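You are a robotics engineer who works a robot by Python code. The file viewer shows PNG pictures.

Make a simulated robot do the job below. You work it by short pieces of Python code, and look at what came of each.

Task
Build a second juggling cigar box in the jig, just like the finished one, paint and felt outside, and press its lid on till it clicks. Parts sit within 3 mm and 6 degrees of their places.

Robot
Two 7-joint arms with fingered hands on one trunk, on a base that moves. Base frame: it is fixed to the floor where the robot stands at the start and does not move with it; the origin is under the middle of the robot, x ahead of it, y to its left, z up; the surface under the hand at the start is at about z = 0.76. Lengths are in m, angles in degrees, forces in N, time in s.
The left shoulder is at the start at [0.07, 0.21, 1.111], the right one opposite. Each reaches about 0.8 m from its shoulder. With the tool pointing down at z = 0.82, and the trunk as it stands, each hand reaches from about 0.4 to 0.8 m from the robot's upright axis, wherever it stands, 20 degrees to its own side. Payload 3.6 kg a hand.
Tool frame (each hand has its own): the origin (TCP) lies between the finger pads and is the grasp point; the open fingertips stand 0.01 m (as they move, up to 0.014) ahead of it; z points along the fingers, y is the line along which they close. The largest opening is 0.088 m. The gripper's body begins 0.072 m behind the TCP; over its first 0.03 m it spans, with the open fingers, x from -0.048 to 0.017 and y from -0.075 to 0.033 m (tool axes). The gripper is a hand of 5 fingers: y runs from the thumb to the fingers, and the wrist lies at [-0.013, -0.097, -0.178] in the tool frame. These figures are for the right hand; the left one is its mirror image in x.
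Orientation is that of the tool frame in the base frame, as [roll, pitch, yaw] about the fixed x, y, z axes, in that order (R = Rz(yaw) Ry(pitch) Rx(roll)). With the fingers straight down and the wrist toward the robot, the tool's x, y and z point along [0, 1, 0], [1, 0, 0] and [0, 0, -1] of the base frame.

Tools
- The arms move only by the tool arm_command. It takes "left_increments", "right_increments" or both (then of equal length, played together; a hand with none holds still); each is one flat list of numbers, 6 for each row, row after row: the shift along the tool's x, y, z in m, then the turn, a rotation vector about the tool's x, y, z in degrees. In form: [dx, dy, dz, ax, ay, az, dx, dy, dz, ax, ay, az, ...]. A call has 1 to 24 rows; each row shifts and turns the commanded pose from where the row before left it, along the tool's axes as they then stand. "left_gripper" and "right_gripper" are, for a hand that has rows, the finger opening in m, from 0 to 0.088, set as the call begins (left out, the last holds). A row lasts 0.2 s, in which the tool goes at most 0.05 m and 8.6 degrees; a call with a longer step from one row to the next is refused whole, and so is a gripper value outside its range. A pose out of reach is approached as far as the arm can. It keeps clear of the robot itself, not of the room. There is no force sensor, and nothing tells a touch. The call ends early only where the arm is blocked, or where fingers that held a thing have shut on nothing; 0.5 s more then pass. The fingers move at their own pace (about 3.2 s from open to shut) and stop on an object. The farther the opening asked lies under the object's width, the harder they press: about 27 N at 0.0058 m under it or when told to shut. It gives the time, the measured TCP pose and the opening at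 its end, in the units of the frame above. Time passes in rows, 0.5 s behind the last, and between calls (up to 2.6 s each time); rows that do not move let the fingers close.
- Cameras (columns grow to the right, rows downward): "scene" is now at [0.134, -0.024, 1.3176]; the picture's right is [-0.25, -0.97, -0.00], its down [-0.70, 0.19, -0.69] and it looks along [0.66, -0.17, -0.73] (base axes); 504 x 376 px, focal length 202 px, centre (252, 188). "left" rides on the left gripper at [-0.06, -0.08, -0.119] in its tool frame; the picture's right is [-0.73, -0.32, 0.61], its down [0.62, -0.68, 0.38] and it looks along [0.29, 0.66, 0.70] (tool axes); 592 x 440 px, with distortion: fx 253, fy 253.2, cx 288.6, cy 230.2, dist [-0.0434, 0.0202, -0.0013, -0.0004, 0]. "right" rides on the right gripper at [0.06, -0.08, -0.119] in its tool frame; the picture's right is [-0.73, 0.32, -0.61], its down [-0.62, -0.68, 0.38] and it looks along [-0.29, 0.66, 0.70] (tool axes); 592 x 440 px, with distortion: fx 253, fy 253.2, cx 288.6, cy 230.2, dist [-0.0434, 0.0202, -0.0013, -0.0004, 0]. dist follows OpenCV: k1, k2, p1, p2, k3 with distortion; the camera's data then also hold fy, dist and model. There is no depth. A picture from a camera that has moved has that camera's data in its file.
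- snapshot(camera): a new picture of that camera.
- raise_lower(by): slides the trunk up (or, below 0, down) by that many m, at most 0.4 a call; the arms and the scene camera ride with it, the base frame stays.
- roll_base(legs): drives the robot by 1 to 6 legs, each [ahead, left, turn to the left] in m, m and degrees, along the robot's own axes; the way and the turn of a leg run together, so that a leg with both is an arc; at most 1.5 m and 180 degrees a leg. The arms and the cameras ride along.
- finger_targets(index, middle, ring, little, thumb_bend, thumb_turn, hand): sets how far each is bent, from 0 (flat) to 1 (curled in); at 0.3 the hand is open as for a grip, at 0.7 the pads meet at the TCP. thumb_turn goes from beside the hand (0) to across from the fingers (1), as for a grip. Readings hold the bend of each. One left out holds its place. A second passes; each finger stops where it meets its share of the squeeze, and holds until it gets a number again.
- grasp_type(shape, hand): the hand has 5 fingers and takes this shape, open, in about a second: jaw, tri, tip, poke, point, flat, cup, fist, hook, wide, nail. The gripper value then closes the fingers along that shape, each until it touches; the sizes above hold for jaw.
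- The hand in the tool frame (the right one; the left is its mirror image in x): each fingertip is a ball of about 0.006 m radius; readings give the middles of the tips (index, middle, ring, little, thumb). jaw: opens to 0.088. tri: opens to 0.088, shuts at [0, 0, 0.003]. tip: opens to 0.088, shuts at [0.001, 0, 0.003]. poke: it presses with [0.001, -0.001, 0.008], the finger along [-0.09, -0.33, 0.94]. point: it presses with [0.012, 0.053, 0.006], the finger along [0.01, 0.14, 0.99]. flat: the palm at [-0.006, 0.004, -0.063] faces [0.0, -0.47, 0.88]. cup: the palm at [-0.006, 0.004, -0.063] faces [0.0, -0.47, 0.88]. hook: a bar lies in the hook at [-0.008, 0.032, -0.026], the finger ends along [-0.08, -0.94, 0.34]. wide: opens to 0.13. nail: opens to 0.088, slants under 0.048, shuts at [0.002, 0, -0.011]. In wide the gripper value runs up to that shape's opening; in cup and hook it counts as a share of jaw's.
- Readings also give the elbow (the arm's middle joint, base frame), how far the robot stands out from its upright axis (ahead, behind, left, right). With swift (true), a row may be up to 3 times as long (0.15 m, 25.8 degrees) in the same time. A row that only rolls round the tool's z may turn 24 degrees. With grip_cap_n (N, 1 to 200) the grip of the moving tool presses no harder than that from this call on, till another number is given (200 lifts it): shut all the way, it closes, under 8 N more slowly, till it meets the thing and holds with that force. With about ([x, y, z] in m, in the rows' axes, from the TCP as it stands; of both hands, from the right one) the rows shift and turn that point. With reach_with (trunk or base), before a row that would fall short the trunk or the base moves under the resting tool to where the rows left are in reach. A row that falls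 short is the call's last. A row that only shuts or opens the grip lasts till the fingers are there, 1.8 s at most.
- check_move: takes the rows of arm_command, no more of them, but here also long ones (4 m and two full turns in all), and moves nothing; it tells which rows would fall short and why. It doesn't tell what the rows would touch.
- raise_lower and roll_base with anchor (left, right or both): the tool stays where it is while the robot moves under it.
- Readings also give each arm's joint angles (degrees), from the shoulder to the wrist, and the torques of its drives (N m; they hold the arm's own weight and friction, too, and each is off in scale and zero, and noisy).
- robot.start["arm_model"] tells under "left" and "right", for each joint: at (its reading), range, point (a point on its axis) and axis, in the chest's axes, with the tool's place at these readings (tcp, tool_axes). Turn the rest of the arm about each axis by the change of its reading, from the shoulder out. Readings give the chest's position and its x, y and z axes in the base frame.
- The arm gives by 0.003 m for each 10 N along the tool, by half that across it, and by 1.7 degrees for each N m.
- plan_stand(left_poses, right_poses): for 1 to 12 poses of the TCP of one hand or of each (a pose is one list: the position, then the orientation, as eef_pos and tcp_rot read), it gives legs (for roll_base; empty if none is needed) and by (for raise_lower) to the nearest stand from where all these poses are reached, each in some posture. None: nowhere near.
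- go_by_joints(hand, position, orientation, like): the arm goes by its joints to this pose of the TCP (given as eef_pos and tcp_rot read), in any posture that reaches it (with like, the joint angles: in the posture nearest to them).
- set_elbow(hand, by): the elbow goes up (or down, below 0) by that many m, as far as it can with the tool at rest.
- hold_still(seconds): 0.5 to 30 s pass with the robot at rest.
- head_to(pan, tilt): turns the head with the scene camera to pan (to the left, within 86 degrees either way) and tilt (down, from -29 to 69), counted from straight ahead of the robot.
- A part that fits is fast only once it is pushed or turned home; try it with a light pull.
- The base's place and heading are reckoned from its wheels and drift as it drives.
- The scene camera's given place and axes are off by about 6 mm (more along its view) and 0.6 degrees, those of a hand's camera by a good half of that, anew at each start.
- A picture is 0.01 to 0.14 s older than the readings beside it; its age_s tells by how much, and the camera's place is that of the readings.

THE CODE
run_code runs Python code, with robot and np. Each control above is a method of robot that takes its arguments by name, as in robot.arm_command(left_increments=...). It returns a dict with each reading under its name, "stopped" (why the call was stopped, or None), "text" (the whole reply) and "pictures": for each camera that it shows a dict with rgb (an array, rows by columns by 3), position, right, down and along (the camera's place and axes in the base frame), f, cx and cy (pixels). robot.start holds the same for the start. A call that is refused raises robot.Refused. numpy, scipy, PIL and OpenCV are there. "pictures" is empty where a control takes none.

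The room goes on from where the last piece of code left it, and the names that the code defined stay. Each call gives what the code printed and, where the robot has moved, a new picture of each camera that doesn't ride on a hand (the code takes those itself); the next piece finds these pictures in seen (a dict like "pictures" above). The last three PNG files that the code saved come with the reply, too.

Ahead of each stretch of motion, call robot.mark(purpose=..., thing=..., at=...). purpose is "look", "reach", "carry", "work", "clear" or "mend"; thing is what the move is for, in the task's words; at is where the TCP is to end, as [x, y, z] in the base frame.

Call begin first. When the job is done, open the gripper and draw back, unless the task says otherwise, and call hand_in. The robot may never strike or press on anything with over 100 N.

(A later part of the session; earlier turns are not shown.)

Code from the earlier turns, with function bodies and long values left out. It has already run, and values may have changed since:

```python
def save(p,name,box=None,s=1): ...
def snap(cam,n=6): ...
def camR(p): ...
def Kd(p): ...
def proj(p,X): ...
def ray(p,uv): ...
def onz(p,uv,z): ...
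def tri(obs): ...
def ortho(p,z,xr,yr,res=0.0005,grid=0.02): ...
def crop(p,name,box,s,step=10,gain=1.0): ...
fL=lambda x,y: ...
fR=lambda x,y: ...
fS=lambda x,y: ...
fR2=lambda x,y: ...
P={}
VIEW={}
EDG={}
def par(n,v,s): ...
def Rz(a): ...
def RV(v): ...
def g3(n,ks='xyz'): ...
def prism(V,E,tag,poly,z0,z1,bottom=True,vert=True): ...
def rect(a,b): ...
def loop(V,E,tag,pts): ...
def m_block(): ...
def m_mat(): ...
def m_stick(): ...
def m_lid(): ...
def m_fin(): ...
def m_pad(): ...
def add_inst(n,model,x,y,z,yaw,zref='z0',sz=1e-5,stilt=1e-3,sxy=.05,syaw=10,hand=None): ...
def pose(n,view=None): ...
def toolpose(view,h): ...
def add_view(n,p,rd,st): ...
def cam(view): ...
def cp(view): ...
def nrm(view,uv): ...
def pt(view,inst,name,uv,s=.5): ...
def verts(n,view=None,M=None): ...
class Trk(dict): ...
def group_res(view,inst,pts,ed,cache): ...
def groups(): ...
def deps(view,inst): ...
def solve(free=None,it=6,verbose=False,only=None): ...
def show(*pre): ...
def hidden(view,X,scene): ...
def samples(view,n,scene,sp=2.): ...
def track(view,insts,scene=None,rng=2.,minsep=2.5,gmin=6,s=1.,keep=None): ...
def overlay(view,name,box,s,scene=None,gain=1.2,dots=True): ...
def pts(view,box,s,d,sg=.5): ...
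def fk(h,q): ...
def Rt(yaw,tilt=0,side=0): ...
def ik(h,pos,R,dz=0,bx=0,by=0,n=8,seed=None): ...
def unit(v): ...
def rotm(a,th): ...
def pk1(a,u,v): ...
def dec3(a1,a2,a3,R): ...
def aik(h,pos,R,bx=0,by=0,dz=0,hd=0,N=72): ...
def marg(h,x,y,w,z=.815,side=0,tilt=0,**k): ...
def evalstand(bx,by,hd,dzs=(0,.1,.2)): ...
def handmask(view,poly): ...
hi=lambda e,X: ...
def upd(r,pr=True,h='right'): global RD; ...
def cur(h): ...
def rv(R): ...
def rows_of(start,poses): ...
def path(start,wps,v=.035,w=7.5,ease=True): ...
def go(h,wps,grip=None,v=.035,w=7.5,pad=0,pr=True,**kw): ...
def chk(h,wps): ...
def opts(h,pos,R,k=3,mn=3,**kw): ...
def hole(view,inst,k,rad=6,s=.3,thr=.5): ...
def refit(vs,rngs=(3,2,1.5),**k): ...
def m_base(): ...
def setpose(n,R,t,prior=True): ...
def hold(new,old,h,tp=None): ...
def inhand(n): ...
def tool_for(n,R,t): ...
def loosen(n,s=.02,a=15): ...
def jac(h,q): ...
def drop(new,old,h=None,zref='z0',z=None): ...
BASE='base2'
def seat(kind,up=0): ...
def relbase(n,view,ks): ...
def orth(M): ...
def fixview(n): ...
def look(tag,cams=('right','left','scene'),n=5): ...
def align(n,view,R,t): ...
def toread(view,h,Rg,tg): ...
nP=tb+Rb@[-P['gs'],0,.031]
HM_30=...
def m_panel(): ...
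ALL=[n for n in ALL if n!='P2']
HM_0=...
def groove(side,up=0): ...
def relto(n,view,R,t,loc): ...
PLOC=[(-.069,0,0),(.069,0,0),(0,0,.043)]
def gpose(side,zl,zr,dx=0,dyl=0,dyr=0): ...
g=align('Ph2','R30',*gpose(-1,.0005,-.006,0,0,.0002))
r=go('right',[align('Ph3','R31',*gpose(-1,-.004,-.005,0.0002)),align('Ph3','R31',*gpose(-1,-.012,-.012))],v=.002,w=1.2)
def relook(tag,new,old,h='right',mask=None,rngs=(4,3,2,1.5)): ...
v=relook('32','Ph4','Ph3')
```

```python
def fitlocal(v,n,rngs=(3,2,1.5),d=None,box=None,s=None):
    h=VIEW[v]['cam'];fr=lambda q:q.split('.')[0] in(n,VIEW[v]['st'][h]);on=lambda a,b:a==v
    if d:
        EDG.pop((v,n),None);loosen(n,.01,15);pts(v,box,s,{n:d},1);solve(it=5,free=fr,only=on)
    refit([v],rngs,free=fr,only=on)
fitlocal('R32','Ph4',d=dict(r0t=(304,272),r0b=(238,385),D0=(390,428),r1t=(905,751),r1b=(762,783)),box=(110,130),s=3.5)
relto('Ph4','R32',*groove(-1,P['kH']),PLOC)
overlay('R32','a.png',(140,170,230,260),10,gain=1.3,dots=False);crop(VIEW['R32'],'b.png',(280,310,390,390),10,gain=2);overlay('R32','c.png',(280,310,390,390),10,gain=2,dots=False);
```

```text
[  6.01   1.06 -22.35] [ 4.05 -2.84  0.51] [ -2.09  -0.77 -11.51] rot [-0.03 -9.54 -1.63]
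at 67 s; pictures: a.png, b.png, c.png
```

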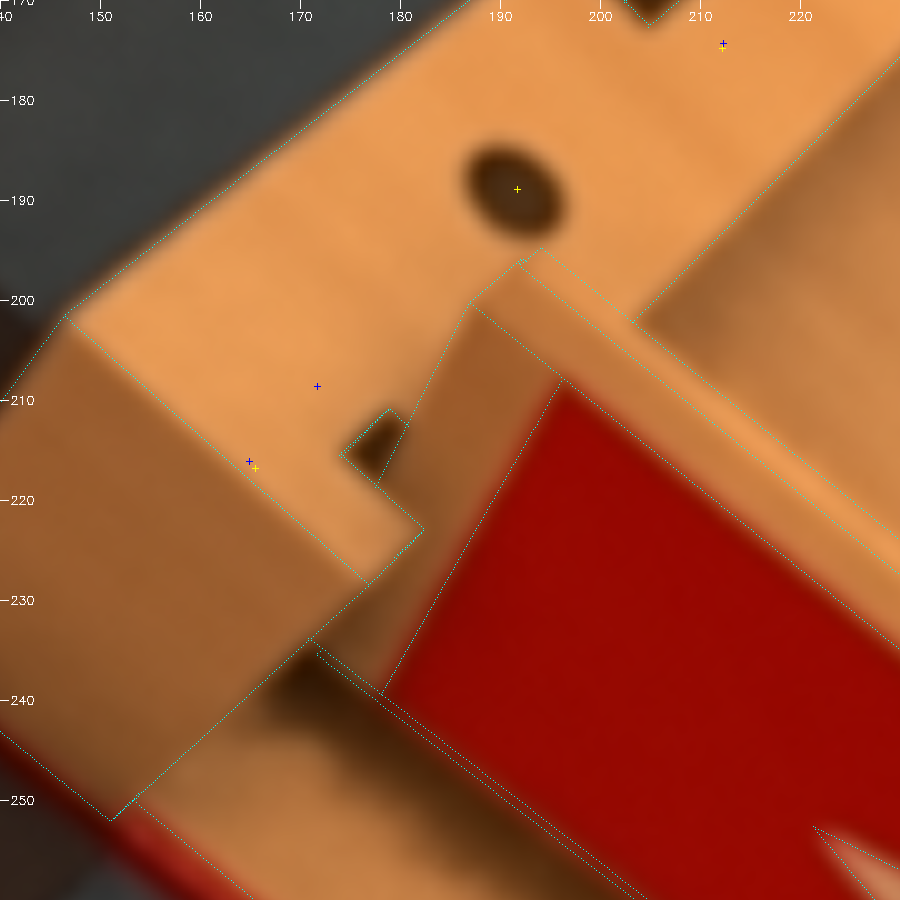

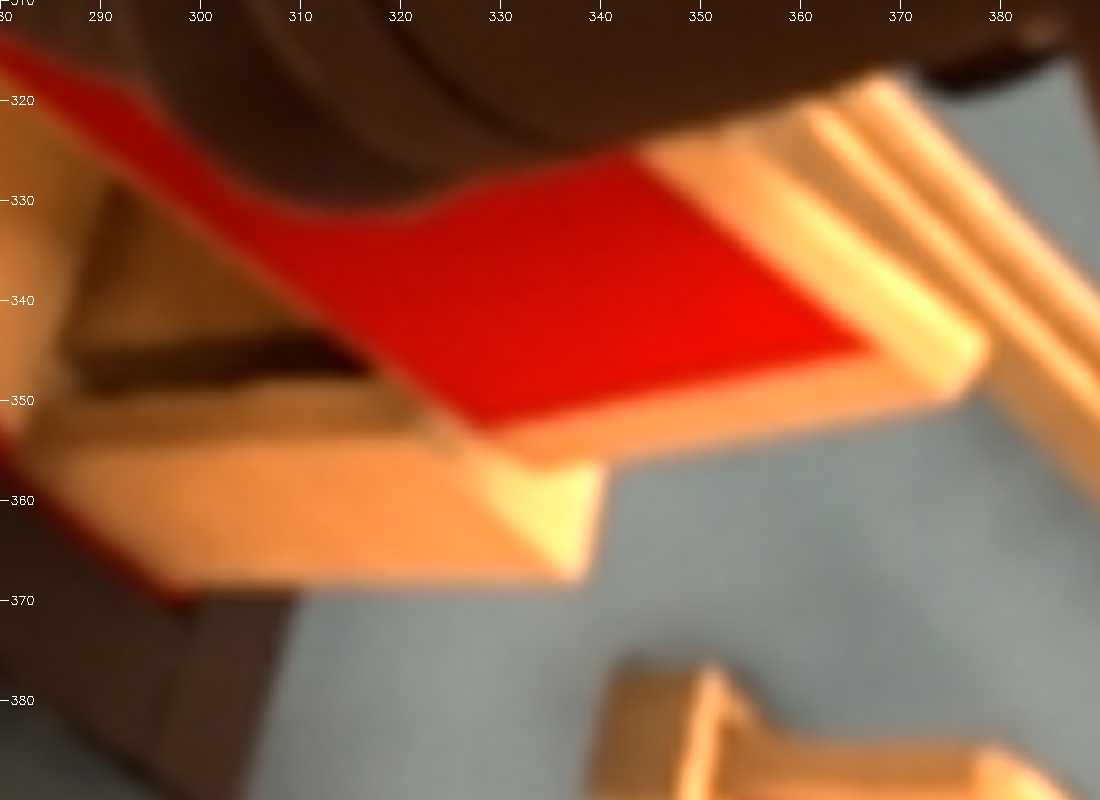

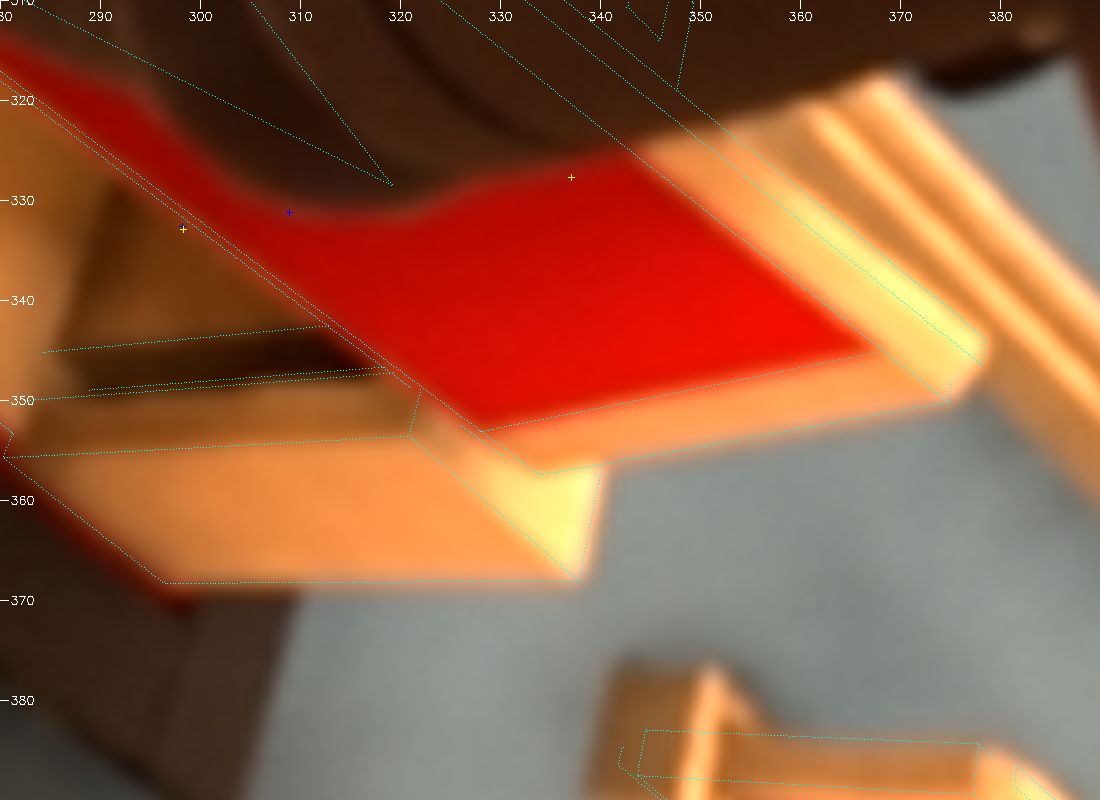

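```python
for v in('R29','R30','R31','R32'):relto('Ph',v,*groove(-1,P['kH']),PLOC)
g=align('Ph','R32',*gpose(-1,-.005,.001,0,.0002,.0003))
robot.mark(purpose='mend',thing='side panel',at=[float(x) for x in g[1]])
r=go('right',[g],v=.003,w=1.2)
print(r['right_fingertips'])
v=relook('33','Ph5','Ph',rngs=(5,4,3,2,1.5));relto('Ph5',v,*groove(-1,P['kH']),PLOC);relto('Ph',v,*groove(-1,P['kH']),PLOC)
overlay(v,'a.png',(110,130,400,400),4,gain=1.5,dots=False);
```

```text
[-0.47  0.78  3.08] [-0.47  0.04  3.6 ] [-0.63  0.48  3.34] rot [-0.09 -0.22 -0.31]
[ 0.41 -1.15 -7.96] [ 0.41 -0.7  -7.66] [ 0.32 -0.82 -7.81] rot [-0.13 -0.12  0.19]
[ 1.65  1.68 -6.63] [ 1.41 -1.09  0.91] [-0.82  0.12 -2.93] rot [ 0.26 -3.13 -1.14]
[  2.09   1.92 -16.24] [ 1.72 -2.2  -6.9 ] [ -1.03  -0.99 -11.68] rot [ 1.19 -3.9  -1.67]
t 68.6 stopped None right [0.3683, -0.1825, 0.8462] [178.5, 3.1, 93.5] w 0.0015 
  q [16.5, 53.9, -67.5, 124.1, -4.0, -67.6, 73.7] tau [9.19, 3.91, 3.05, 3.1, -0.62, 0.04, -0.03] chest [0.0025, -0.0021, 1.2904]
[[0.0069, 0.0039, 0.0033], [-0.0083, 0.0021, 0.0028], [-0.0208, -0.0024, -0.0554], [-0.0306, -0.005, -0.058], [-0.0012, -0.0071, 0.0014]]
[ 1.85  1.38 -9.89] [ 1.37 -0.28  1.53] [-1.94  1.08 -4.33] rot [-0.68 -4.74 -0.72]
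[ 0.2   1.04 -7.52] [ 0.05  1.15 -1.03] [-1.9   0.73 -4.33] rot [ 0.48 -2.7   0.06]
at 69 s; pictures: scene, a.png
```

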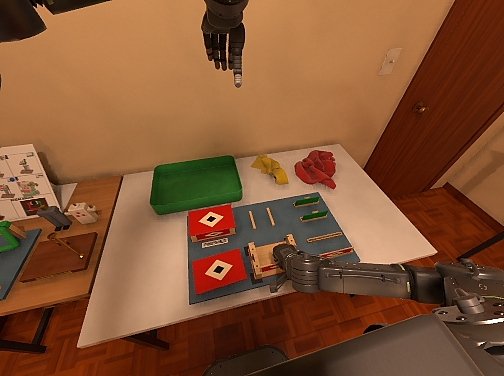

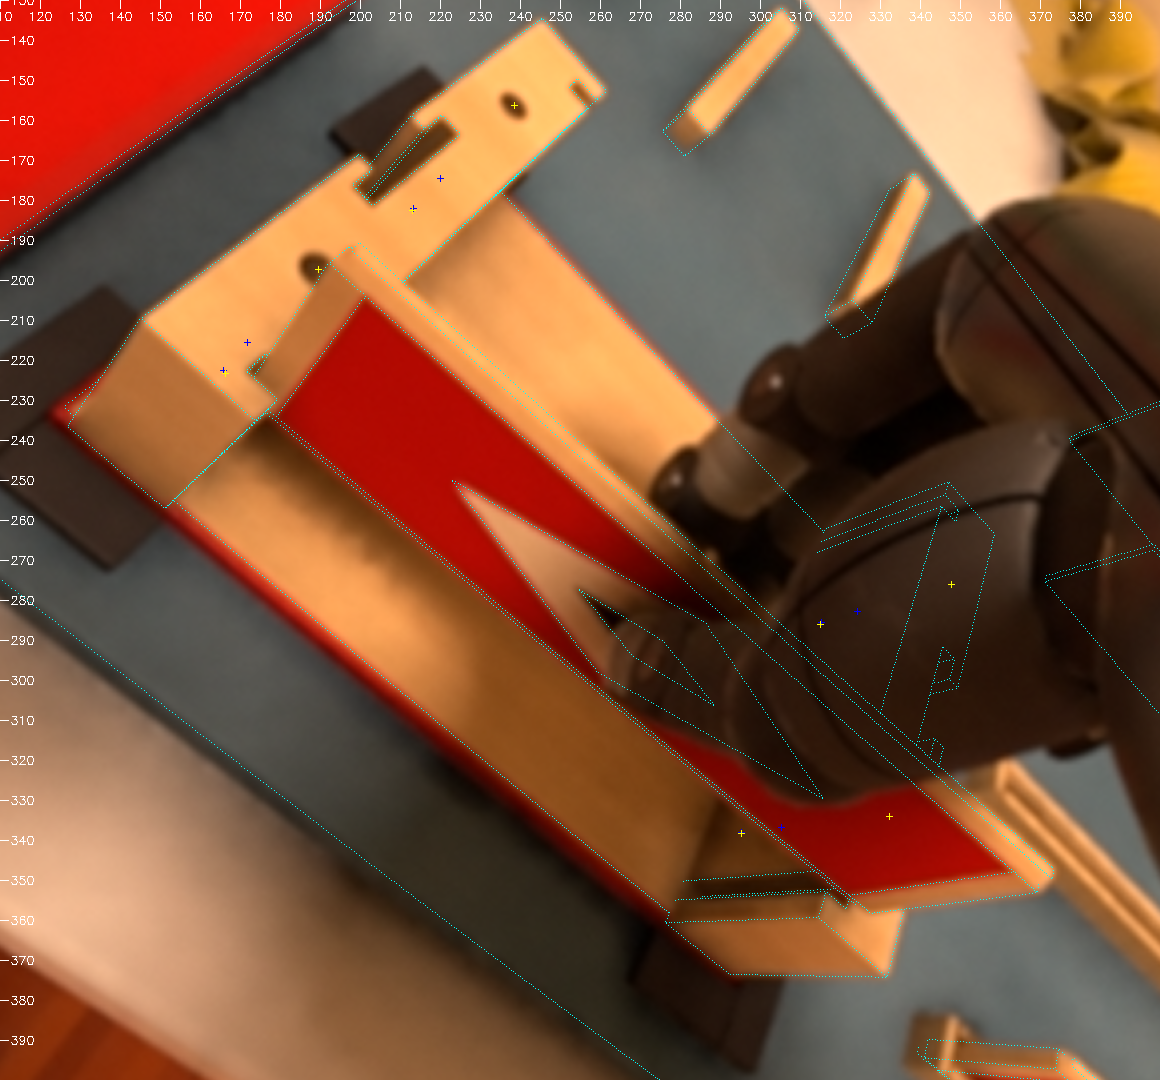

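```python
BL=['As','Bs']
def groove(side,up=0):
    Ra,ta=pose(BL[0]);Rb_,tb_=pose(BL[1]);y=P['kW']/2-P['gd'];H=P['kH']
    a=ta+Ra@[side*P['gs'],y,H];b=tb_+Rb_@[-side*P['gs'],y,H];d=(a-b)*-side
    return Rz(np.degrees(np.arctan2(d[1],d[0]))),(a+b)/2+[0,0,up-H]
def newblocks(v):
    global ALL,BASE
    for i,o in enumerate(('As','Bs')):
        n=o+v;add_inst(n,m_block,0,0,0,0,sxy=.0007,syaw=.3);R,t=pose(BL[i]);setpose(n,Rz(P[BL[i]+'.w']),[t[0],t[1],P['z0']+.0067])
        ALL=[n if q==BL[i] else q for q in ALL];VIEW[v]['scene']=[n if q==BL[i] else q for q in VIEW[v]['scene']];EDG.pop((v,BL[i]),None);BL[i]=n
def fitlocal(v,n,rngs=(3,2,1.5),d=None,box=None,s=None):
    h=VIEW[v]['cam'];fr=lambda q:q.split('.')[0] in(n,VIEW[v]['st'][h],'As'+v,'Bs'+v);on=lambda a,b:a==v
    VIEW[v]['insts']=[q for q in VIEW[v]['scene'] if not q.startswith('base')];EDG.pop((v,BASE),None)
    if d:
        EDG.pop((v,n),None);loosen(n,.01,15);pts(v,box,s,{n:d},1);solve(it=5,free=fr,only=on)
    refit([v],rngs,free=fr,only=on)
def relook(tag,new,old,h='right',mask=None,rngs=(4,3,2,1.5)):
    v=h[0].upper()+tag;look(tag,(h,));handmask(v,mask or HM_0);hold(new,old,h);loosen(new,.003,4);VIEW[v]['scene']=ALL+[new]
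    newblocks(v);fitlocal(v,new,rngs);return v
newblocks('R33');fitlocal('R33','Ph5',(2,1.5));show(*BL);e=relto('Ph5','R33',*groove(-1,P['kH']),PLOC)
g=align('Ph5','R33',*gpose(-1,-.005,.0007,0,.0008,.0006))
r=go('right',[g],v=.003,w=1.2)
v=relook('34','Ph6','Ph5');show(*BL);relto('Ph6',v,*groove(-1,P['kH']),PLOC);relto('Ph5',v,*groove(-1,P['kH']),PLOC)
overlay(v,'a.png',(140,170,230,260),9,gain=1.3,dots=False);overlay(v,'c.png',(280,310,390,390),9,gain=2,dots=False);
```

```text
AsR33 x=414.74(0.17) y=-258.96(0.35) z=6.70(0.00) w=-1.02(0.26) a=0.00(0.00) b=0.00(0.00)
BsR33 x=417.43(0.12) y=-111.64(0.16) z=6.70(0.00) w=179.29(0.14) a=0.00(0.00) b=0.00(0.00)
[ 1.85  1.33 -9.78] [ 1.37 -0.22  1.62] [-1.94  1.08 -4.23] rot [-0.68 -4.73 -0.67]
t 69.8 stopped None right [0.3679, -0.1819, 0.8492] [178.0, 0.8, 93.9] w 0.0015 
  q [16.0, 55.3, -66.8, 124.6, -3.6, -64.6, 74.8] tau [8.3, 4.85, 3.16, 3.11, -0.6, 0.12, 0.02] chest [0.0025, -0.0021, 1.2904]
AsR34 x=414.72(0.17) y=-259.21(0.35) z=6.70(0.00) w=-1.04(0.26) a=0.00(0.00) b=0.00(0.00)
BsR34 x=417.48(0.13) y=-111.68(0.16) z=6.70(0.00) w=179.28(0.14) a=0.00(0.00) b=0.00(0.00)
[ 0.27  1.51 -4.7 ] [0.12 0.88 1.66] [-1.78  1.48 -1.57] rot [-0.37 -2.64 -0.27]
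[ 0.27  1.35 -4.46] [0.13 0.94 1.65] [-1.7   1.41 -1.45] rot [-0.34 -2.54 -0.18]
at 70 s; pictures: scene, a.png, c.png
```

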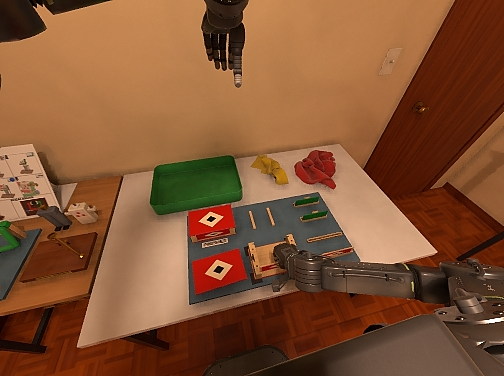

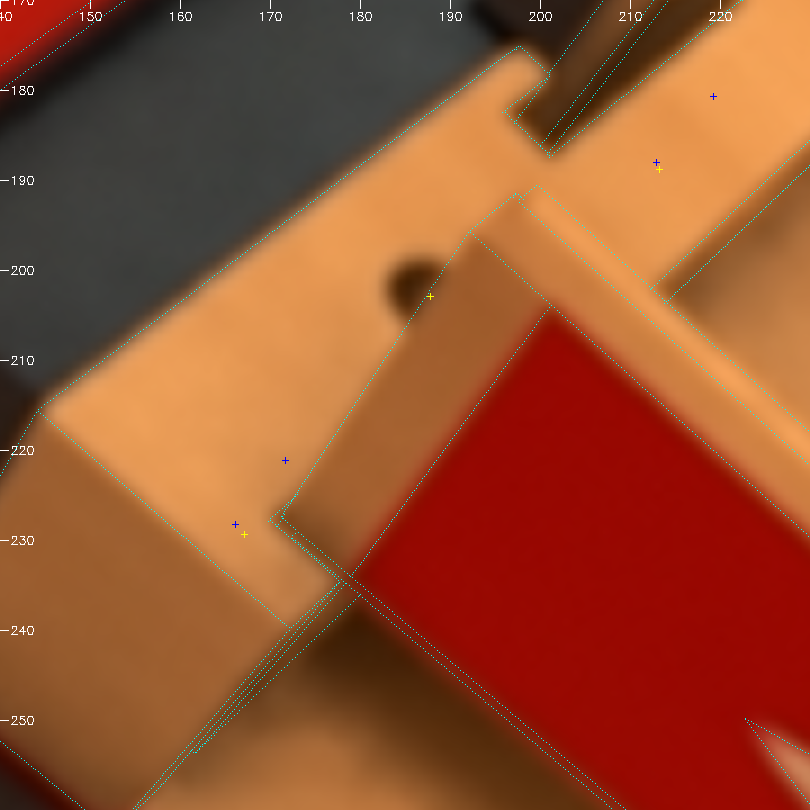

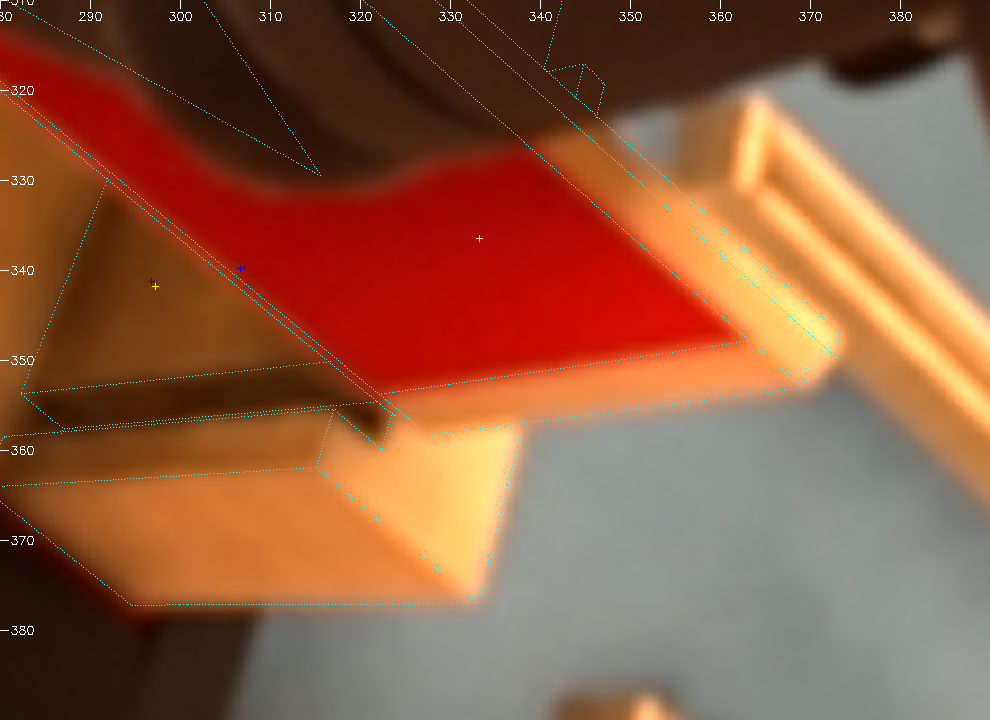

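```python
robot.mark(purpose='work',thing='side panel',at=[float(x) for x in nP])
r=go('right',[align('Ph6','R34',*gpose(-1,-.0055,-.005,0,.0012,.001)),align('Ph6','R34',*gpose(-1,-.009,-.009,0,.0012,.001))],v=.002,w=1.2)
v=relook('35','Ph7','Ph6');relto('Ph7',v,*groove(-1,P['kH']),PLOC);relto('Ph6',v,*groove(-1,P['kH']),PLOC)
overlay(v,'a.png',(110,130,400,400),3.5,gain=1.5,dots=False);
```

```text
t 71.0 stopped None right [0.3668, -0.1828, 0.8425] [177.3, -1.7, 94.3] w 0.001 
  q [14.8, 56.3, -66.3, 123.3, -4.4, -59.8, 76.7] tau [7.8, 4.43, 3.0, 2.73, -0.85, 0.19, -0.01] chest [0.0024, -0.0022, 1.2904]
[-0.88  1.39 -5.59] [-0.95  0.89 -9.9 ] [ 0.43  2.04 -7.78] rot [-1.19  1.79 -0.19]
[-0.24  1.56 -7.7 ] [-0.24  1.1  -7.72] [-0.23  1.3  -7.71] rot [ 0.04  0.01 -0.19]
at 71 s; pictures: scene, a.png
```

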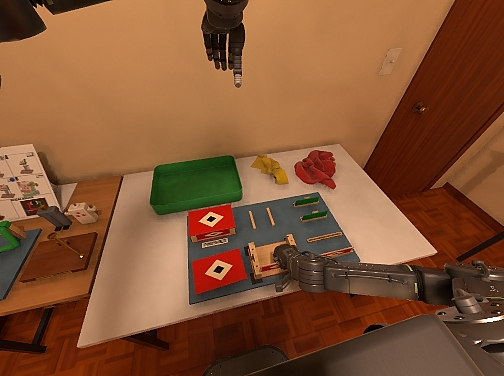

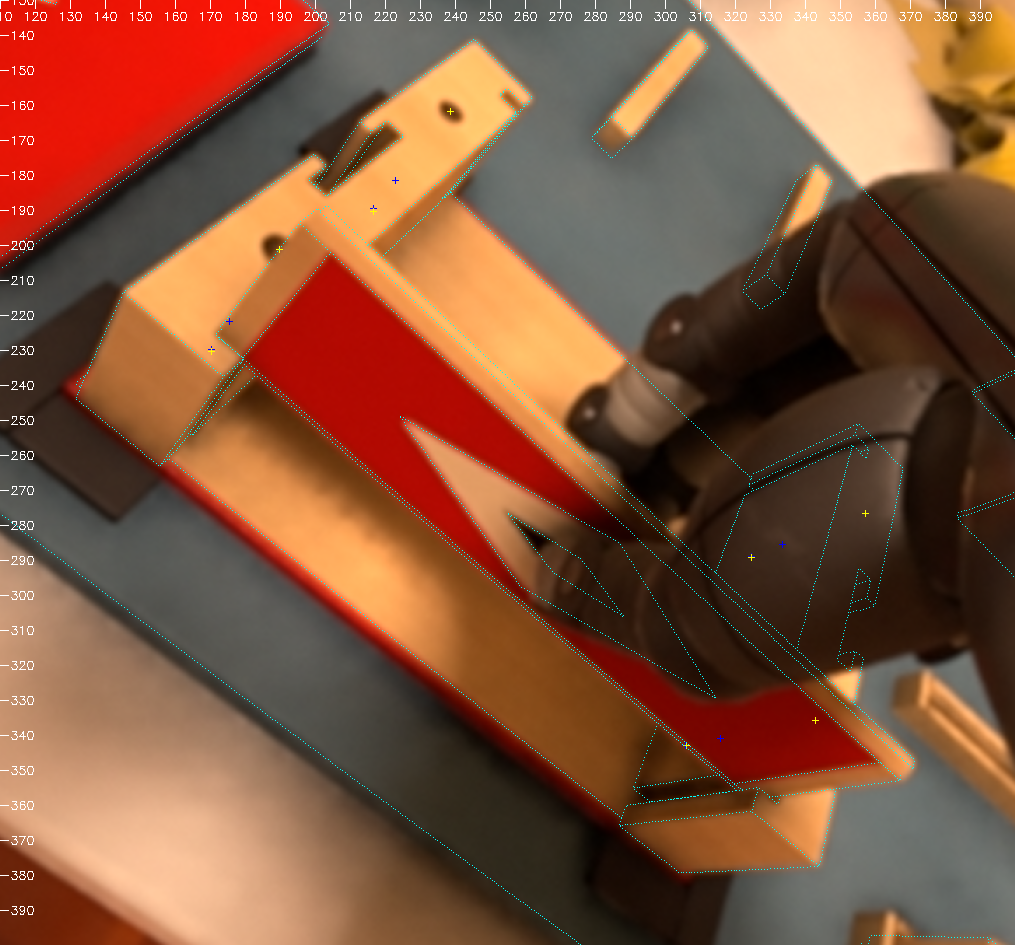

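```python
r=go('right',[align('Ph6','R35',*gpose(-1,-.0105,-.0095,0,.0008,.0007)),align('Ph6','R35',*gpose(-1,-.022,-.021,0,.0008,.0007))],v=.003,w=1.2)
v=relook('36','Ph8','Ph6');relto('Ph8',v,*groove(-1,P['kH']),PLOC);relto('Ph6',v,*groove(-1,P['kH']),PLOC)
overlay(v,'a.png',(110,130,400,400),3.5,gain=1.5,dots=False);
```

```text
t 72.5 stopped None right [0.367, -0.1812, 0.8283] [177.5, -1.4, 94.4] w 0.0001 
  q [13.8, 54.9, -66.7, 120.7, -6.1, -58.6, 77.0] tau [7.29, 4.34, 2.72, 2.81, -0.69, 0.13, -0.02] chest [0.0025, -0.0022, 1.2904]
[  0.74   0.78 -24.98] [  0.68   0.61 -20.7 ] [ -0.62   0.53 -22.86] rot [ 0.22 -1.77 -0.07]
[ -0.29   0.16 -22.99] [ -0.29   0.13 -21.98] [ -0.6    0.23 -22.49] rot [-0.12 -0.42 -0.01]
at 72 s; pictures: scene, a.png
```

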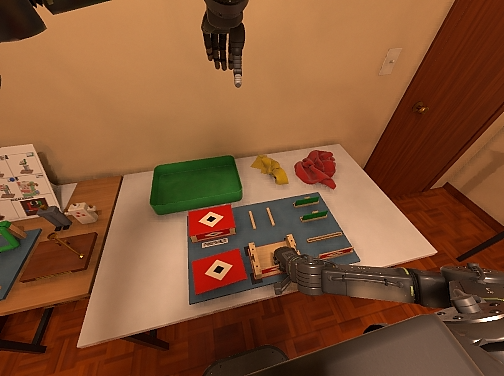

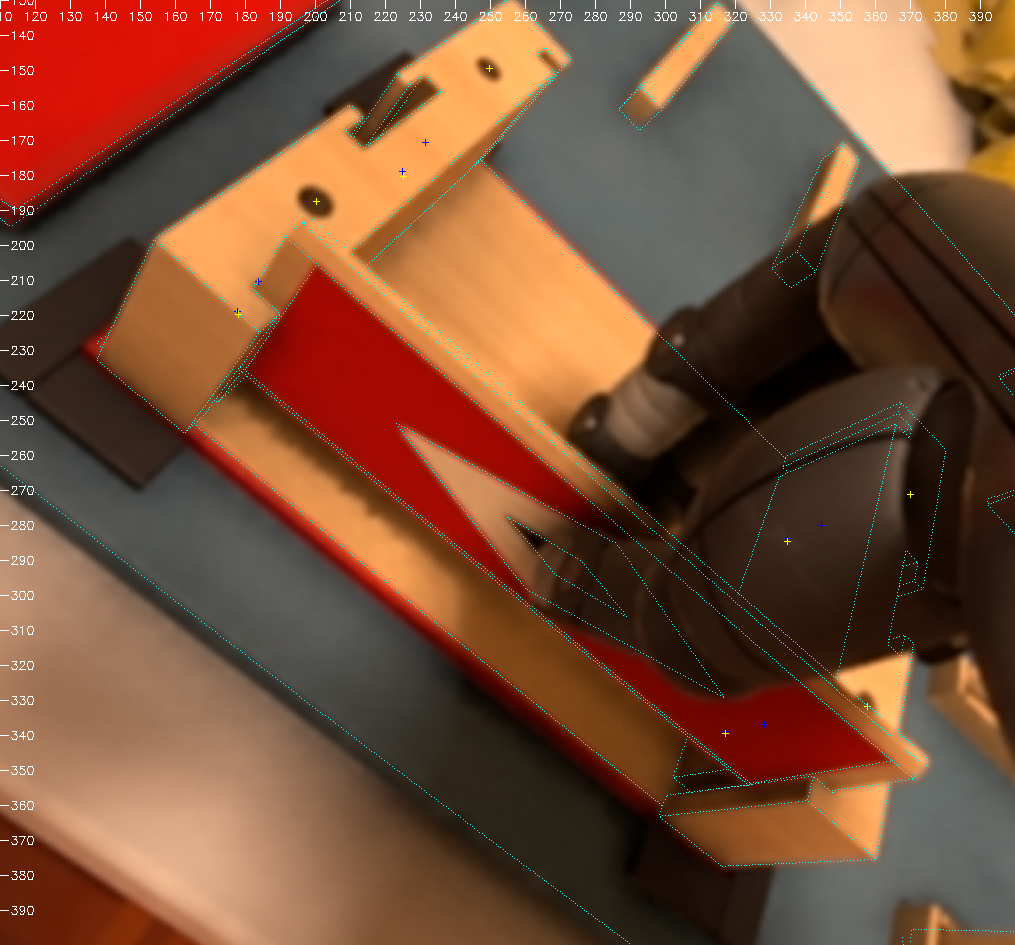

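```python
r=go('right',[align('Ph6','R36',*gpose(-1,-.026,-.0265,0,.0005,.0005)),align('Ph6','R36',*gpose(-1,-.0435,-.044,0,.0005,.0005))],v=.004,w=1.2)
v=relook('37','Ph9','Ph6');relto('Ph9',v,*groove(-1,P['kH']),PLOC);relto('Ph6',v,*groove(-1,P['kH']),PLOC)
overlay(v,'a.png',(110,130,400,400),3.5,gain=1.5,dots=False);
```

```text
t 74.2 stopped None right [0.3676, -0.1837, 0.8088] [177.4, -1.9, 94.4] w 0.0001 
  q [12.6, 53.5, -66.6, 116.5, -8.0, -55.1, 78.1] tau [7.44, 4.81, 2.95, 2.55, -0.81, 0.09, 0.02] chest [0.0024, -0.0021, 1.2904]
[  0.77   0.61 -42.98] [  0.75   1.95 -41.31] [  0.24   0.69 -42.15] rot [ 0.78 -0.69  0.56]
[  0.34   1.22 -42.25] [  0.34   0.93 -42.44] [  0.4    1.1  -42.35] rot [-0.03  0.08 -0.12]
at 74 s; pictures: scene, a.png
```

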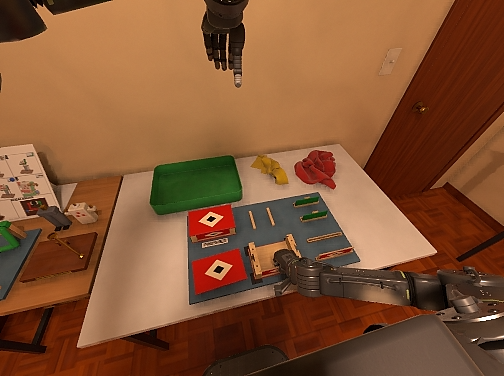

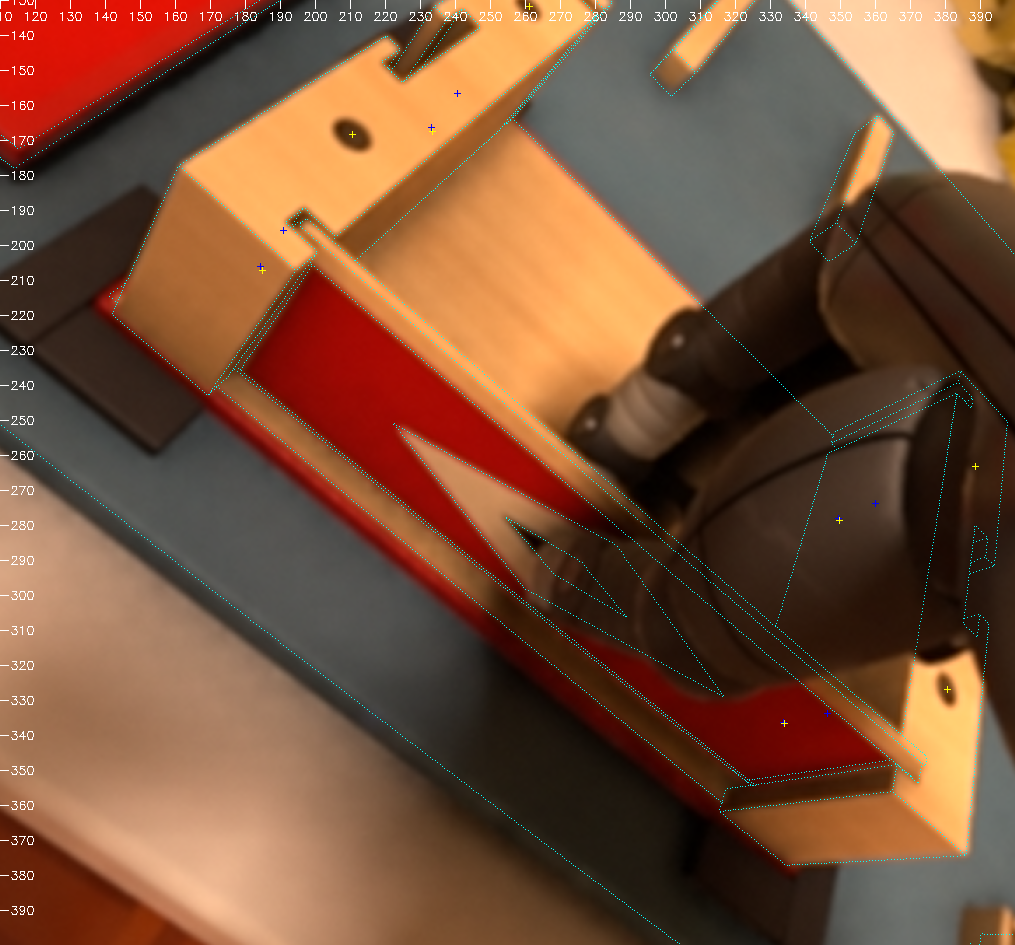

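```python
def marg2(h,x,y,w,zs,**k):
    out=99
    for z in zs:
        r=aik(h,[x,y,z],Rt(w),N=48,**k)
        if r is None:return -99
        Q,m,el=r;m=np.where((Q[:,2]<-15)&(Q[:,0]>0),m,-50);out=min(out,m.max())
    return out
JOBS={'far':[(h,(.371,-.405,a),(.467,-.186,178-a)) for h in('right','left') for a in(-1,179)],
'Fr':[('right',(.624,-.408,-1),(.415,-.268,89))],
'Fl':[(h,(.545,-.408,a),(.418,-.1,a-90)) for h in('right','left') for a in(-1,179)],
'lid':[(h,(.422,.018,2),(.416,-.185,-1)) for h in('right','left')]}
def ev(bx,by,hd):
    return {j:max((min(marg2(h,*a,(.80,.85),bx=bx,by=by,hd=hd,dz=dz),marg2(h,*b,(.81,.865),bx=bx,by=by,hd=hd,dz=dz)),i,dz) for i,(h,a,b) in enumerate(ops) for dz in(.1,.18)) for j,ops in JOBS.items()}
for hd in(0,-15,15):
  for bx in(0,.05,.1):
    for by in(0,-.15,-.22,-.3,-.36):
        o=ev(bx,by,hd);print(hd,bx,by,' '.join('%s %.0f(o%d,%.2f)'%(j,*v) for j,v in o.items()))
save(snap('scene',1),'a.png',s=2)
```

```text
0 0 0 far 7(o1,0.18) Fr 34(o0,0.10) Fl 5(o0,0.10) lid 12(o0,0.18)
0 0 -0.15 far 11(o1,0.18) Fr 45(o0,0.18) Fl -2(o0,0.10) lid 11(o1,0.18)
0 0 -0.22 far 12(o1,0.18) Fr 41(o0,0.18) Fl -0(o2,0.10) lid 11(o1,0.18)
0 0 -0.3 far 13(o1,0.18) Fr 38(o0,0.18) Fl 17(o2,0.10) lid 14(o1,0.18)
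0 0 -0.36 far 11(o3,0.10) Fr 30(o0,0.18) Fl 24(o2,0.18) lid 19(o1,0.18)
0 0.05 0 far 9(o1,0.18) Fr 42(o0,0.18) Fl 5(o0,0.18) lid 7(o0,0.18)
0 0.05 -0.15 far 11(o1,0.18) Fr 35(o0,0.18) Fl -2(o0,0.10) lid 7(o1,0.10)
0 0.05 -0.22 far 12(o1,0.18) Fr 36(o0,0.18) Fl 6(o2,0.10) lid 6(o1,0.10)
0 0.05 -0.3 far 11(o1,0.18) Fr 32(o0,0.18) Fl 16(o2,0.18) lid 6(o1,0.18)
0 0.05 -0.36 far 15(o3,0.18) Fr 29(o0,0.18) Fl 19(o2,0.18) lid 13(o1,0.18)
0 0.1 0 far 13(o0,0.18) Fr 33(o0,0.18) Fl 4(o0,0.18) lid 3(o0,0.18)
0 0.1 -0.15 far 10(o0,0.18) Fr 25(o0,0.18) Fl 5(o1,0.18) lid 2(o1,0.18)
0 0.1 -0.22 far 8(o0,0.18) Fr 27(o0,0.18) Fl 5(o1,0.18) lid 0(o1,0.10)
0 0.1 -0.3 far 7(o3,0.18) Fr 26(o0,0.18) Fl 13(o2,0.18) lid 0(o1,0.18)
0 0.1 -0.36 far 13(o3,0.18) Fr 24(o0,0.18) Fl 16(o2,0.18) lid 1(o1,0.18)
-15 0 0 far 2(o1,0.18) Fr 22(o0,0.10) Fl 3(o0,0.10) lid 16(o0,0.18)
-15 0 -0.15 far 7(o1,0.18) Fr 36(o0,0.10) Fl 6(o2,0.10) lid 7(o1,0.18)
-15 0 -0.22 far 10(o3,0.10) Fr 32(o0,0.10) Fl 18(o2,0.10) lid 4(o1,0.18)
-15 0 -0.3 far 15(o3,0.18) Fr 22(o0,0.10) Fl 21(o2,0.18) lid 8(o1,0.18)
-15 0 -0.36 far 17(o3,0.18) Fr 12(o0,0.10) Fl 19(o2,0.18) lid 16(o1,0.18)
-15 0.05 0 far 5(o1,0.18) Fr 34(o0,0.10) Fl 4(o0,0.10) lid 11(o0,0.18)
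-15 0.05 -0.15 far 10(o1,0.18) Fr 42(o0,0.18) Fl 10(o2,0.10) lid 1(o1,0.18)
-15 0.05 -0.22 far 13(o1,0.18) Fr 35(o0,0.10) Fl 16(o2,0.18) lid -1(o1,0.18)
-15 0.05 -0.3 far 8(o3,0.18) Fr 30(o0,0.10) Fl 16(o2,0.18) lid -10(o1,0.18)
-15 0.05 -0.36 far 16(o3,0.18) Fr 23(o0,0.10) Fl 6(o2,0.18) lid 4(o1,0.18)
-15 0.1 0 far 9(o0,0.18) Fr 36(o0,0.18) Fl 3(o0,0.10) lid 6(o0,0.18)
-15 0.1 -0.15 far 11(o1,0.18) Fr 36(o0,0.18) Fl 6(o2,0.10) lid 2(o0,0.18)
-15 0.1 -0.22 far 9(o1,0.18) Fr 34(o0,0.18) Fl 14(o2,0.18) lid -7(o1,0.18)
-15 0.1 -0.3 far 3(o1,0.18) Fr 30(o0,0.18) Fl 9(o2,0.18) lid -4(o1,0.18)
-15 0.1 -0.36 far 10(o3,0.18) Fr 25(o0,0.10) Fl 10(o2,0.18) lid -9(o1,0.18)
15 0 0 far 8(o1,0.18) Fr 42(o0,0.18) Fl 5(o0,0.18) lid 6(o0,0.18)
15 0 -0.15 far 11(o1,0.18) Fr 35(o0,0.18) Fl 3(o0,0.18) lid 14(o1,0.18)
15 0 -0.22 far 12(o1,0.18) Fr 35(o0,0.18) Fl -1(o0,0.10) lid 17(o1,0.10)
15 0 -0.3 far 12(o1,0.18) Fr 34(o0,0.18) Fl -2(o1,0.10) lid 19(o1,0.18)
15 0 -0.36 far 15(o1,0.10) Fr 31(o0,0.18) Fl 10(o2,0.10) lid 23(o1,0.18)
15 0.05 0 far 9(o1,0.18) Fr 25(o0,0.10) Fl 4(o0,0.18) lid 1(o0,0.18)
15 0.05 -0.15 far 11(o0,0.18) Fr 25(o0,0.18) Fl 5(o0,0.18) lid 9(o1,0.18)
15 0.05 -0.22 far 8(o0,0.18) Fr 26(o0,0.18) Fl 5(o1,0.18) lid 11(o1,0.10)
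15 0.05 -0.3 far 10(o1,0.10) Fr 29(o0,0.18) Fl 7(o1,0.18) lid 13(o1,0.18)
15 0.05 -0.36 far 11(o1,0.18) Fr 25(o0,0.18) Fl 14(o2,0.10) lid 18(o1,0.18)
15 0.1 0 far 8(o0,0.10) Fr 28(o0,0.18) Fl 4(o0,0.18) lid -1(o1,0.18)
15 0.1 -0.15 far 8(o0,0.18) Fr 18(o0,0.18) Fl 8(o1,0.18) lid 5(o1,0.18)
15 0.1 -0.22 far 2(o1,0.18) Fr 18(o0,0.18) Fl 11(o1,0.18) lid 7(o1,0.10)
15 0.1 -0.3 far 7(o1,0.10) Fr 22(o0,0.18) Fl 12(o1,0.18) lid 6(o1,0.10)
15 0.1 -0.36 far 7(o3,0.10) Fr 18(o0,0.18) Fl 14(o2,0.18) lid 12(o1,0.18)
at 74 s; pictures: a.png
```

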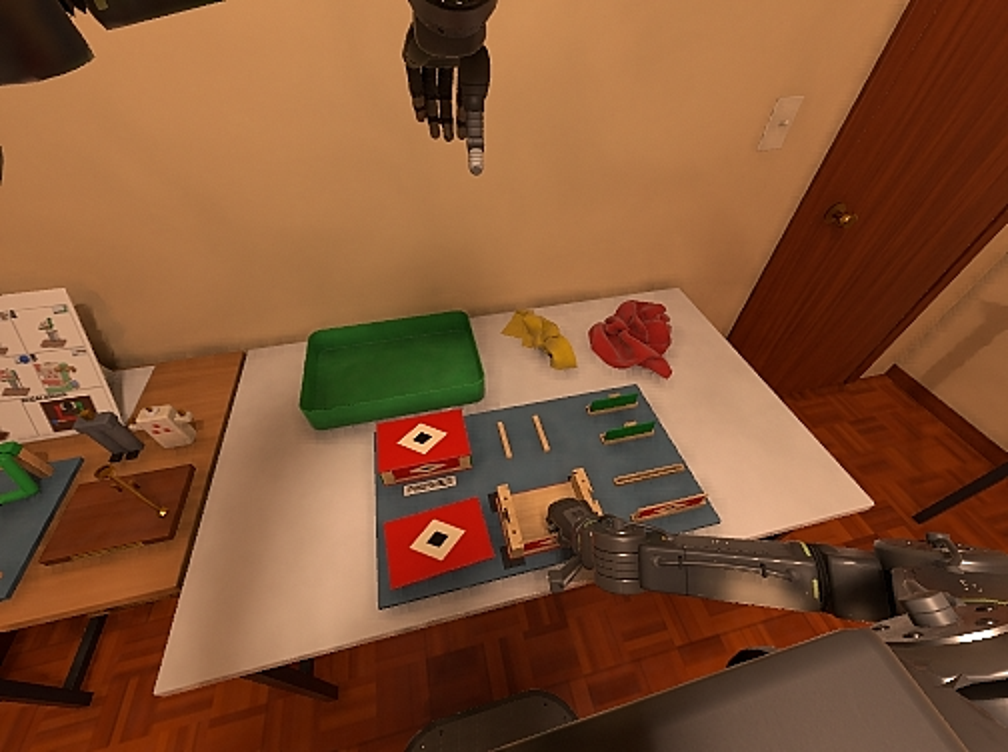

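```python
R_,t_=pose('P1');gP=t_+R_@[0,-.0012,.031];print(gP)
opts('right',gP,Rt(179),k=1,mn=2)
Rc,tc=cur('right')
def arc(p0,p1,w0,w1,n=4,s0=0,s1=0):
    return [(Rt(w0+(w1-w0)*f,0,s0+(s1-s0)*f),np.array(p0)+(np.array(p1)-p0)*f) for f in np.arange(1,n+1)/n]
fP=groove(1,.031)[1]
for s in(0,-8,8):
    wp=[(Rc,tc+[0,0,.045])]+arc(tc+[0,0,.05],gP+[0,0,.055],4,179,4,0,s)
    print(s,chk('right',wp+[(Rt(179,0,s),gP),(Rt(179,0,s),gP+[0,0,.07])]+arc(gP+[0,0,.07],fP+[0,0,.06],179,4,4,s,s)+[(Rt(4,0,s),fP)])[:330])
```

```text
[ 0.3707 -0.4052  0.8017]
[  77.    1.  142.   64. -140.  -63.  140.] 5 [ 0.36 -0.23 -0.09]
[  73.   46. -130.   64.  115.  -74. -170.] 2 [ 0.28 -0.41 -0.08]
[  70.   48. -124.   64.  110.  -76. -169.] 3 [ 0.27 -0.42 -0.09]
[  66.   49. -117.   64.  106.  -79. -168.] 2 [ 0.26 -0.42 -0.1 ]
[  63.   -9.  111.   64. -107.  -78.  129.] 3 [ 0.34 -0.19 -0.15]
[  65.   -8.  115.   64. -111.  -76.  130.] 5 [ 0.34 -0.19 -0.14]
[  68.   -7.  120.   64. -116.  -73.  131.] 8 [ 0.35 -0.2  -0.13]
[  70.   -6.  124.   64. -121.  -71.  133.] 10 [ 0.35 -0.2  -0.12]
[  72.   -4.  129.   64. -125.  -69.  134.] 12 [ 0.35 -0.21 -0.11]
[  74.   -2.  133.   64. -130.  -66.  136.] 14 [ 0.36 -0.22 -0.1 ]
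[  76.   -1.  137.   64. -135.  -64.  138.] 10 [ 0.36 -0.22 -0.1 ]
[ 77.   1. 142.  64.  40.  63. -40.] 5 [ 0.36 -0.23 -0.09]
[  78.   42. -142.   64.  -56.   69.    8.] 5 [ 0.3  -0.4  -0.07]
[  75.   44. -136.   64.  -60.   71.    9.] 10 [ 0.29 -0.41 -0.08]
[  73.   46. -130.   64.  -65.   74.   10.] 7 [ 0.28 -0.41 -0.08]
[  70.   48. -124.   64.  -70.   76.   11.] 5 [ 0.27 -0.42 -0.09]
[  66.   49. -117.   64.  -74.   79.   12.] 2 [ 0.26 -0.42 -0.1 ]
[ 63.  -9. 111.  64.  73.  78. -51.] 3 [ 0.34 -0.19 -0.15]
[ 65.  -8. 115.  64.  69.  76. -50.] 5 [ 0.34 -0.19 -0.14]
[ 68.  -7. 120.  64.  64.  73. -49.] 8 [ 0.35 -0.2  -0.13]
[ 70.  -6. 124.  64.  59.  71. -47.] 10 [ 0.35 -0.2  -0.12]
[ 72.  -4. 129.  64.  55.  69. -46.] 12 [ 0.35 -0.21 -0.11]
[ 74.  -2. 133.  64.  50.  66. -44.] 14 [ 0.36 -0.22 -0.1 ]
[ 76.  -1. 137.  64.  45.  64. -42.] 10 [ 0.36 -0.22 -0.1 ]
0 every row is in reach
right fingertips at the last pose, as now bent (base frame): [[0.471, -0.179, 0.803], [0.471, -0.193, 0.804], [0.465, -0.207, 0.862], [0.464, -0.217, 0.866], [0.459, -0.187, 0.805]]
-8 right hand would fall short: row 6 (row 6: joint 6, 7 at its end (1 is at the shoulder); short by 0.046 m and 0.0 degrees; another posture of the arm reaches the last pose; with reach_with the robot looks for a place from which the rows are in reach)
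right fingertips at the last pose, as now bent (base frame): [[0.471, -0.18, 0.
8 right hand would fall short: row 11, 12 (row 11: joint 3, 5 at its end (1 is at the shoulder); short by 0.039 m and 28.0 degrees; another posture of the arm reaches the last pose; with reach_with the robot looks for a place from which the rows are in reach)
right fingertips at the last pose, as now bent (base frame): [[0.471, -0
at 74 s; pictures: scene
```

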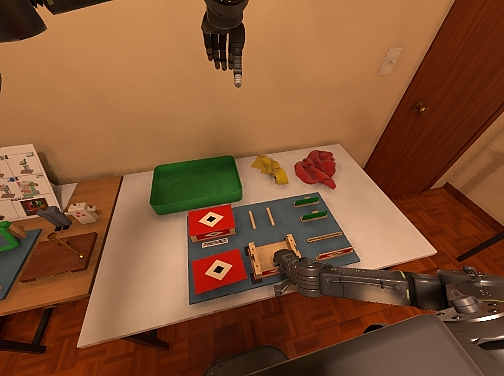

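```python
r=go('right',[(Rc,tc-[0,0,.0015])],v=.002,pr=False)
robot.mark(purpose='clear',thing='side panel',at=[float(x) for x in tc+[0,0,.045]])
r=upd(robot.arm_command(right_increments=[0.]*6,right_gripper=0.03),False)
add_inst('Pn',m_panel,0,0,0,0,sz=.002,stilt=1,sxy=.002,syaw=1);setpose('Pn',*groove(-1));ALL=ALL+['Pn']
look('38',('right',));handmask('R38',HM_30);VIEW['R38']['scene']=ALL;newblocks('R38');fitlocal('R38','Pn');relto('Pn','R38',*groove(-1),PLOC)
overlay('R38','a.png',(110,130,400,400),3.5,gain=1.5,dots=False)
Rc,tc=cur('right');wp=[(Rc,tc+[0,0,.04])]+arc(tc+[0,0,.055],gP+[0,0,.055],4,179,4,0,2)
c=chk('right',wp+[(Rt(179,0,2),gP),(Rt(179,0,2),gP+[0,0,.07])]+arc(gP+[0,0,.07],fP+[0,0,.06],179,4,4,2,2)+[(Rt(4,0,2),fP)]);print(c[:200])
if c.startswith('every'):
    robot.mark(purpose='reach',thing='second side panel',at=[float(x) for x in gP])
    r=go('right',wp,v=.04,w=8.2)
    look('39',('right','scene'));handmask('R39',HM_30);VIEW['R39']['scene']=ALL;overlay('R39','b.png',(0,0,592,440),2,gain=1.4)
```

```text
[ 0.55  0.87 -0.44] [ 0.55  0.93 -0.31] [ 0.51  0.65 -0.38] rot [ 0.33 -0.06  0.03]
every row is in reach
right fingertips at the last pose, as now bent (base frame): [[0.486, -0.18, 0.807], [0.487, -0.195, 0.806], [0.461, -0.211, 0.856], [0.462, -0.222, 0.861], [0.444, -0.19, 0.806]
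t 81.9 stopped None right [0.3696, -0.4076, 0.8558] [179.9, -1.8, -91.1] w 0.0295 
  q [79.2, 54.6, -125.3, 77.6, 106.7, -80.7, -161.0] tau [16.8, 1.18, 2.94, -0.48, -0.02, -0.36, 0.01] chest [0.0035, -0.0036, 1.2914]
at 82 s; pictures: scene, a.png, b.png
```

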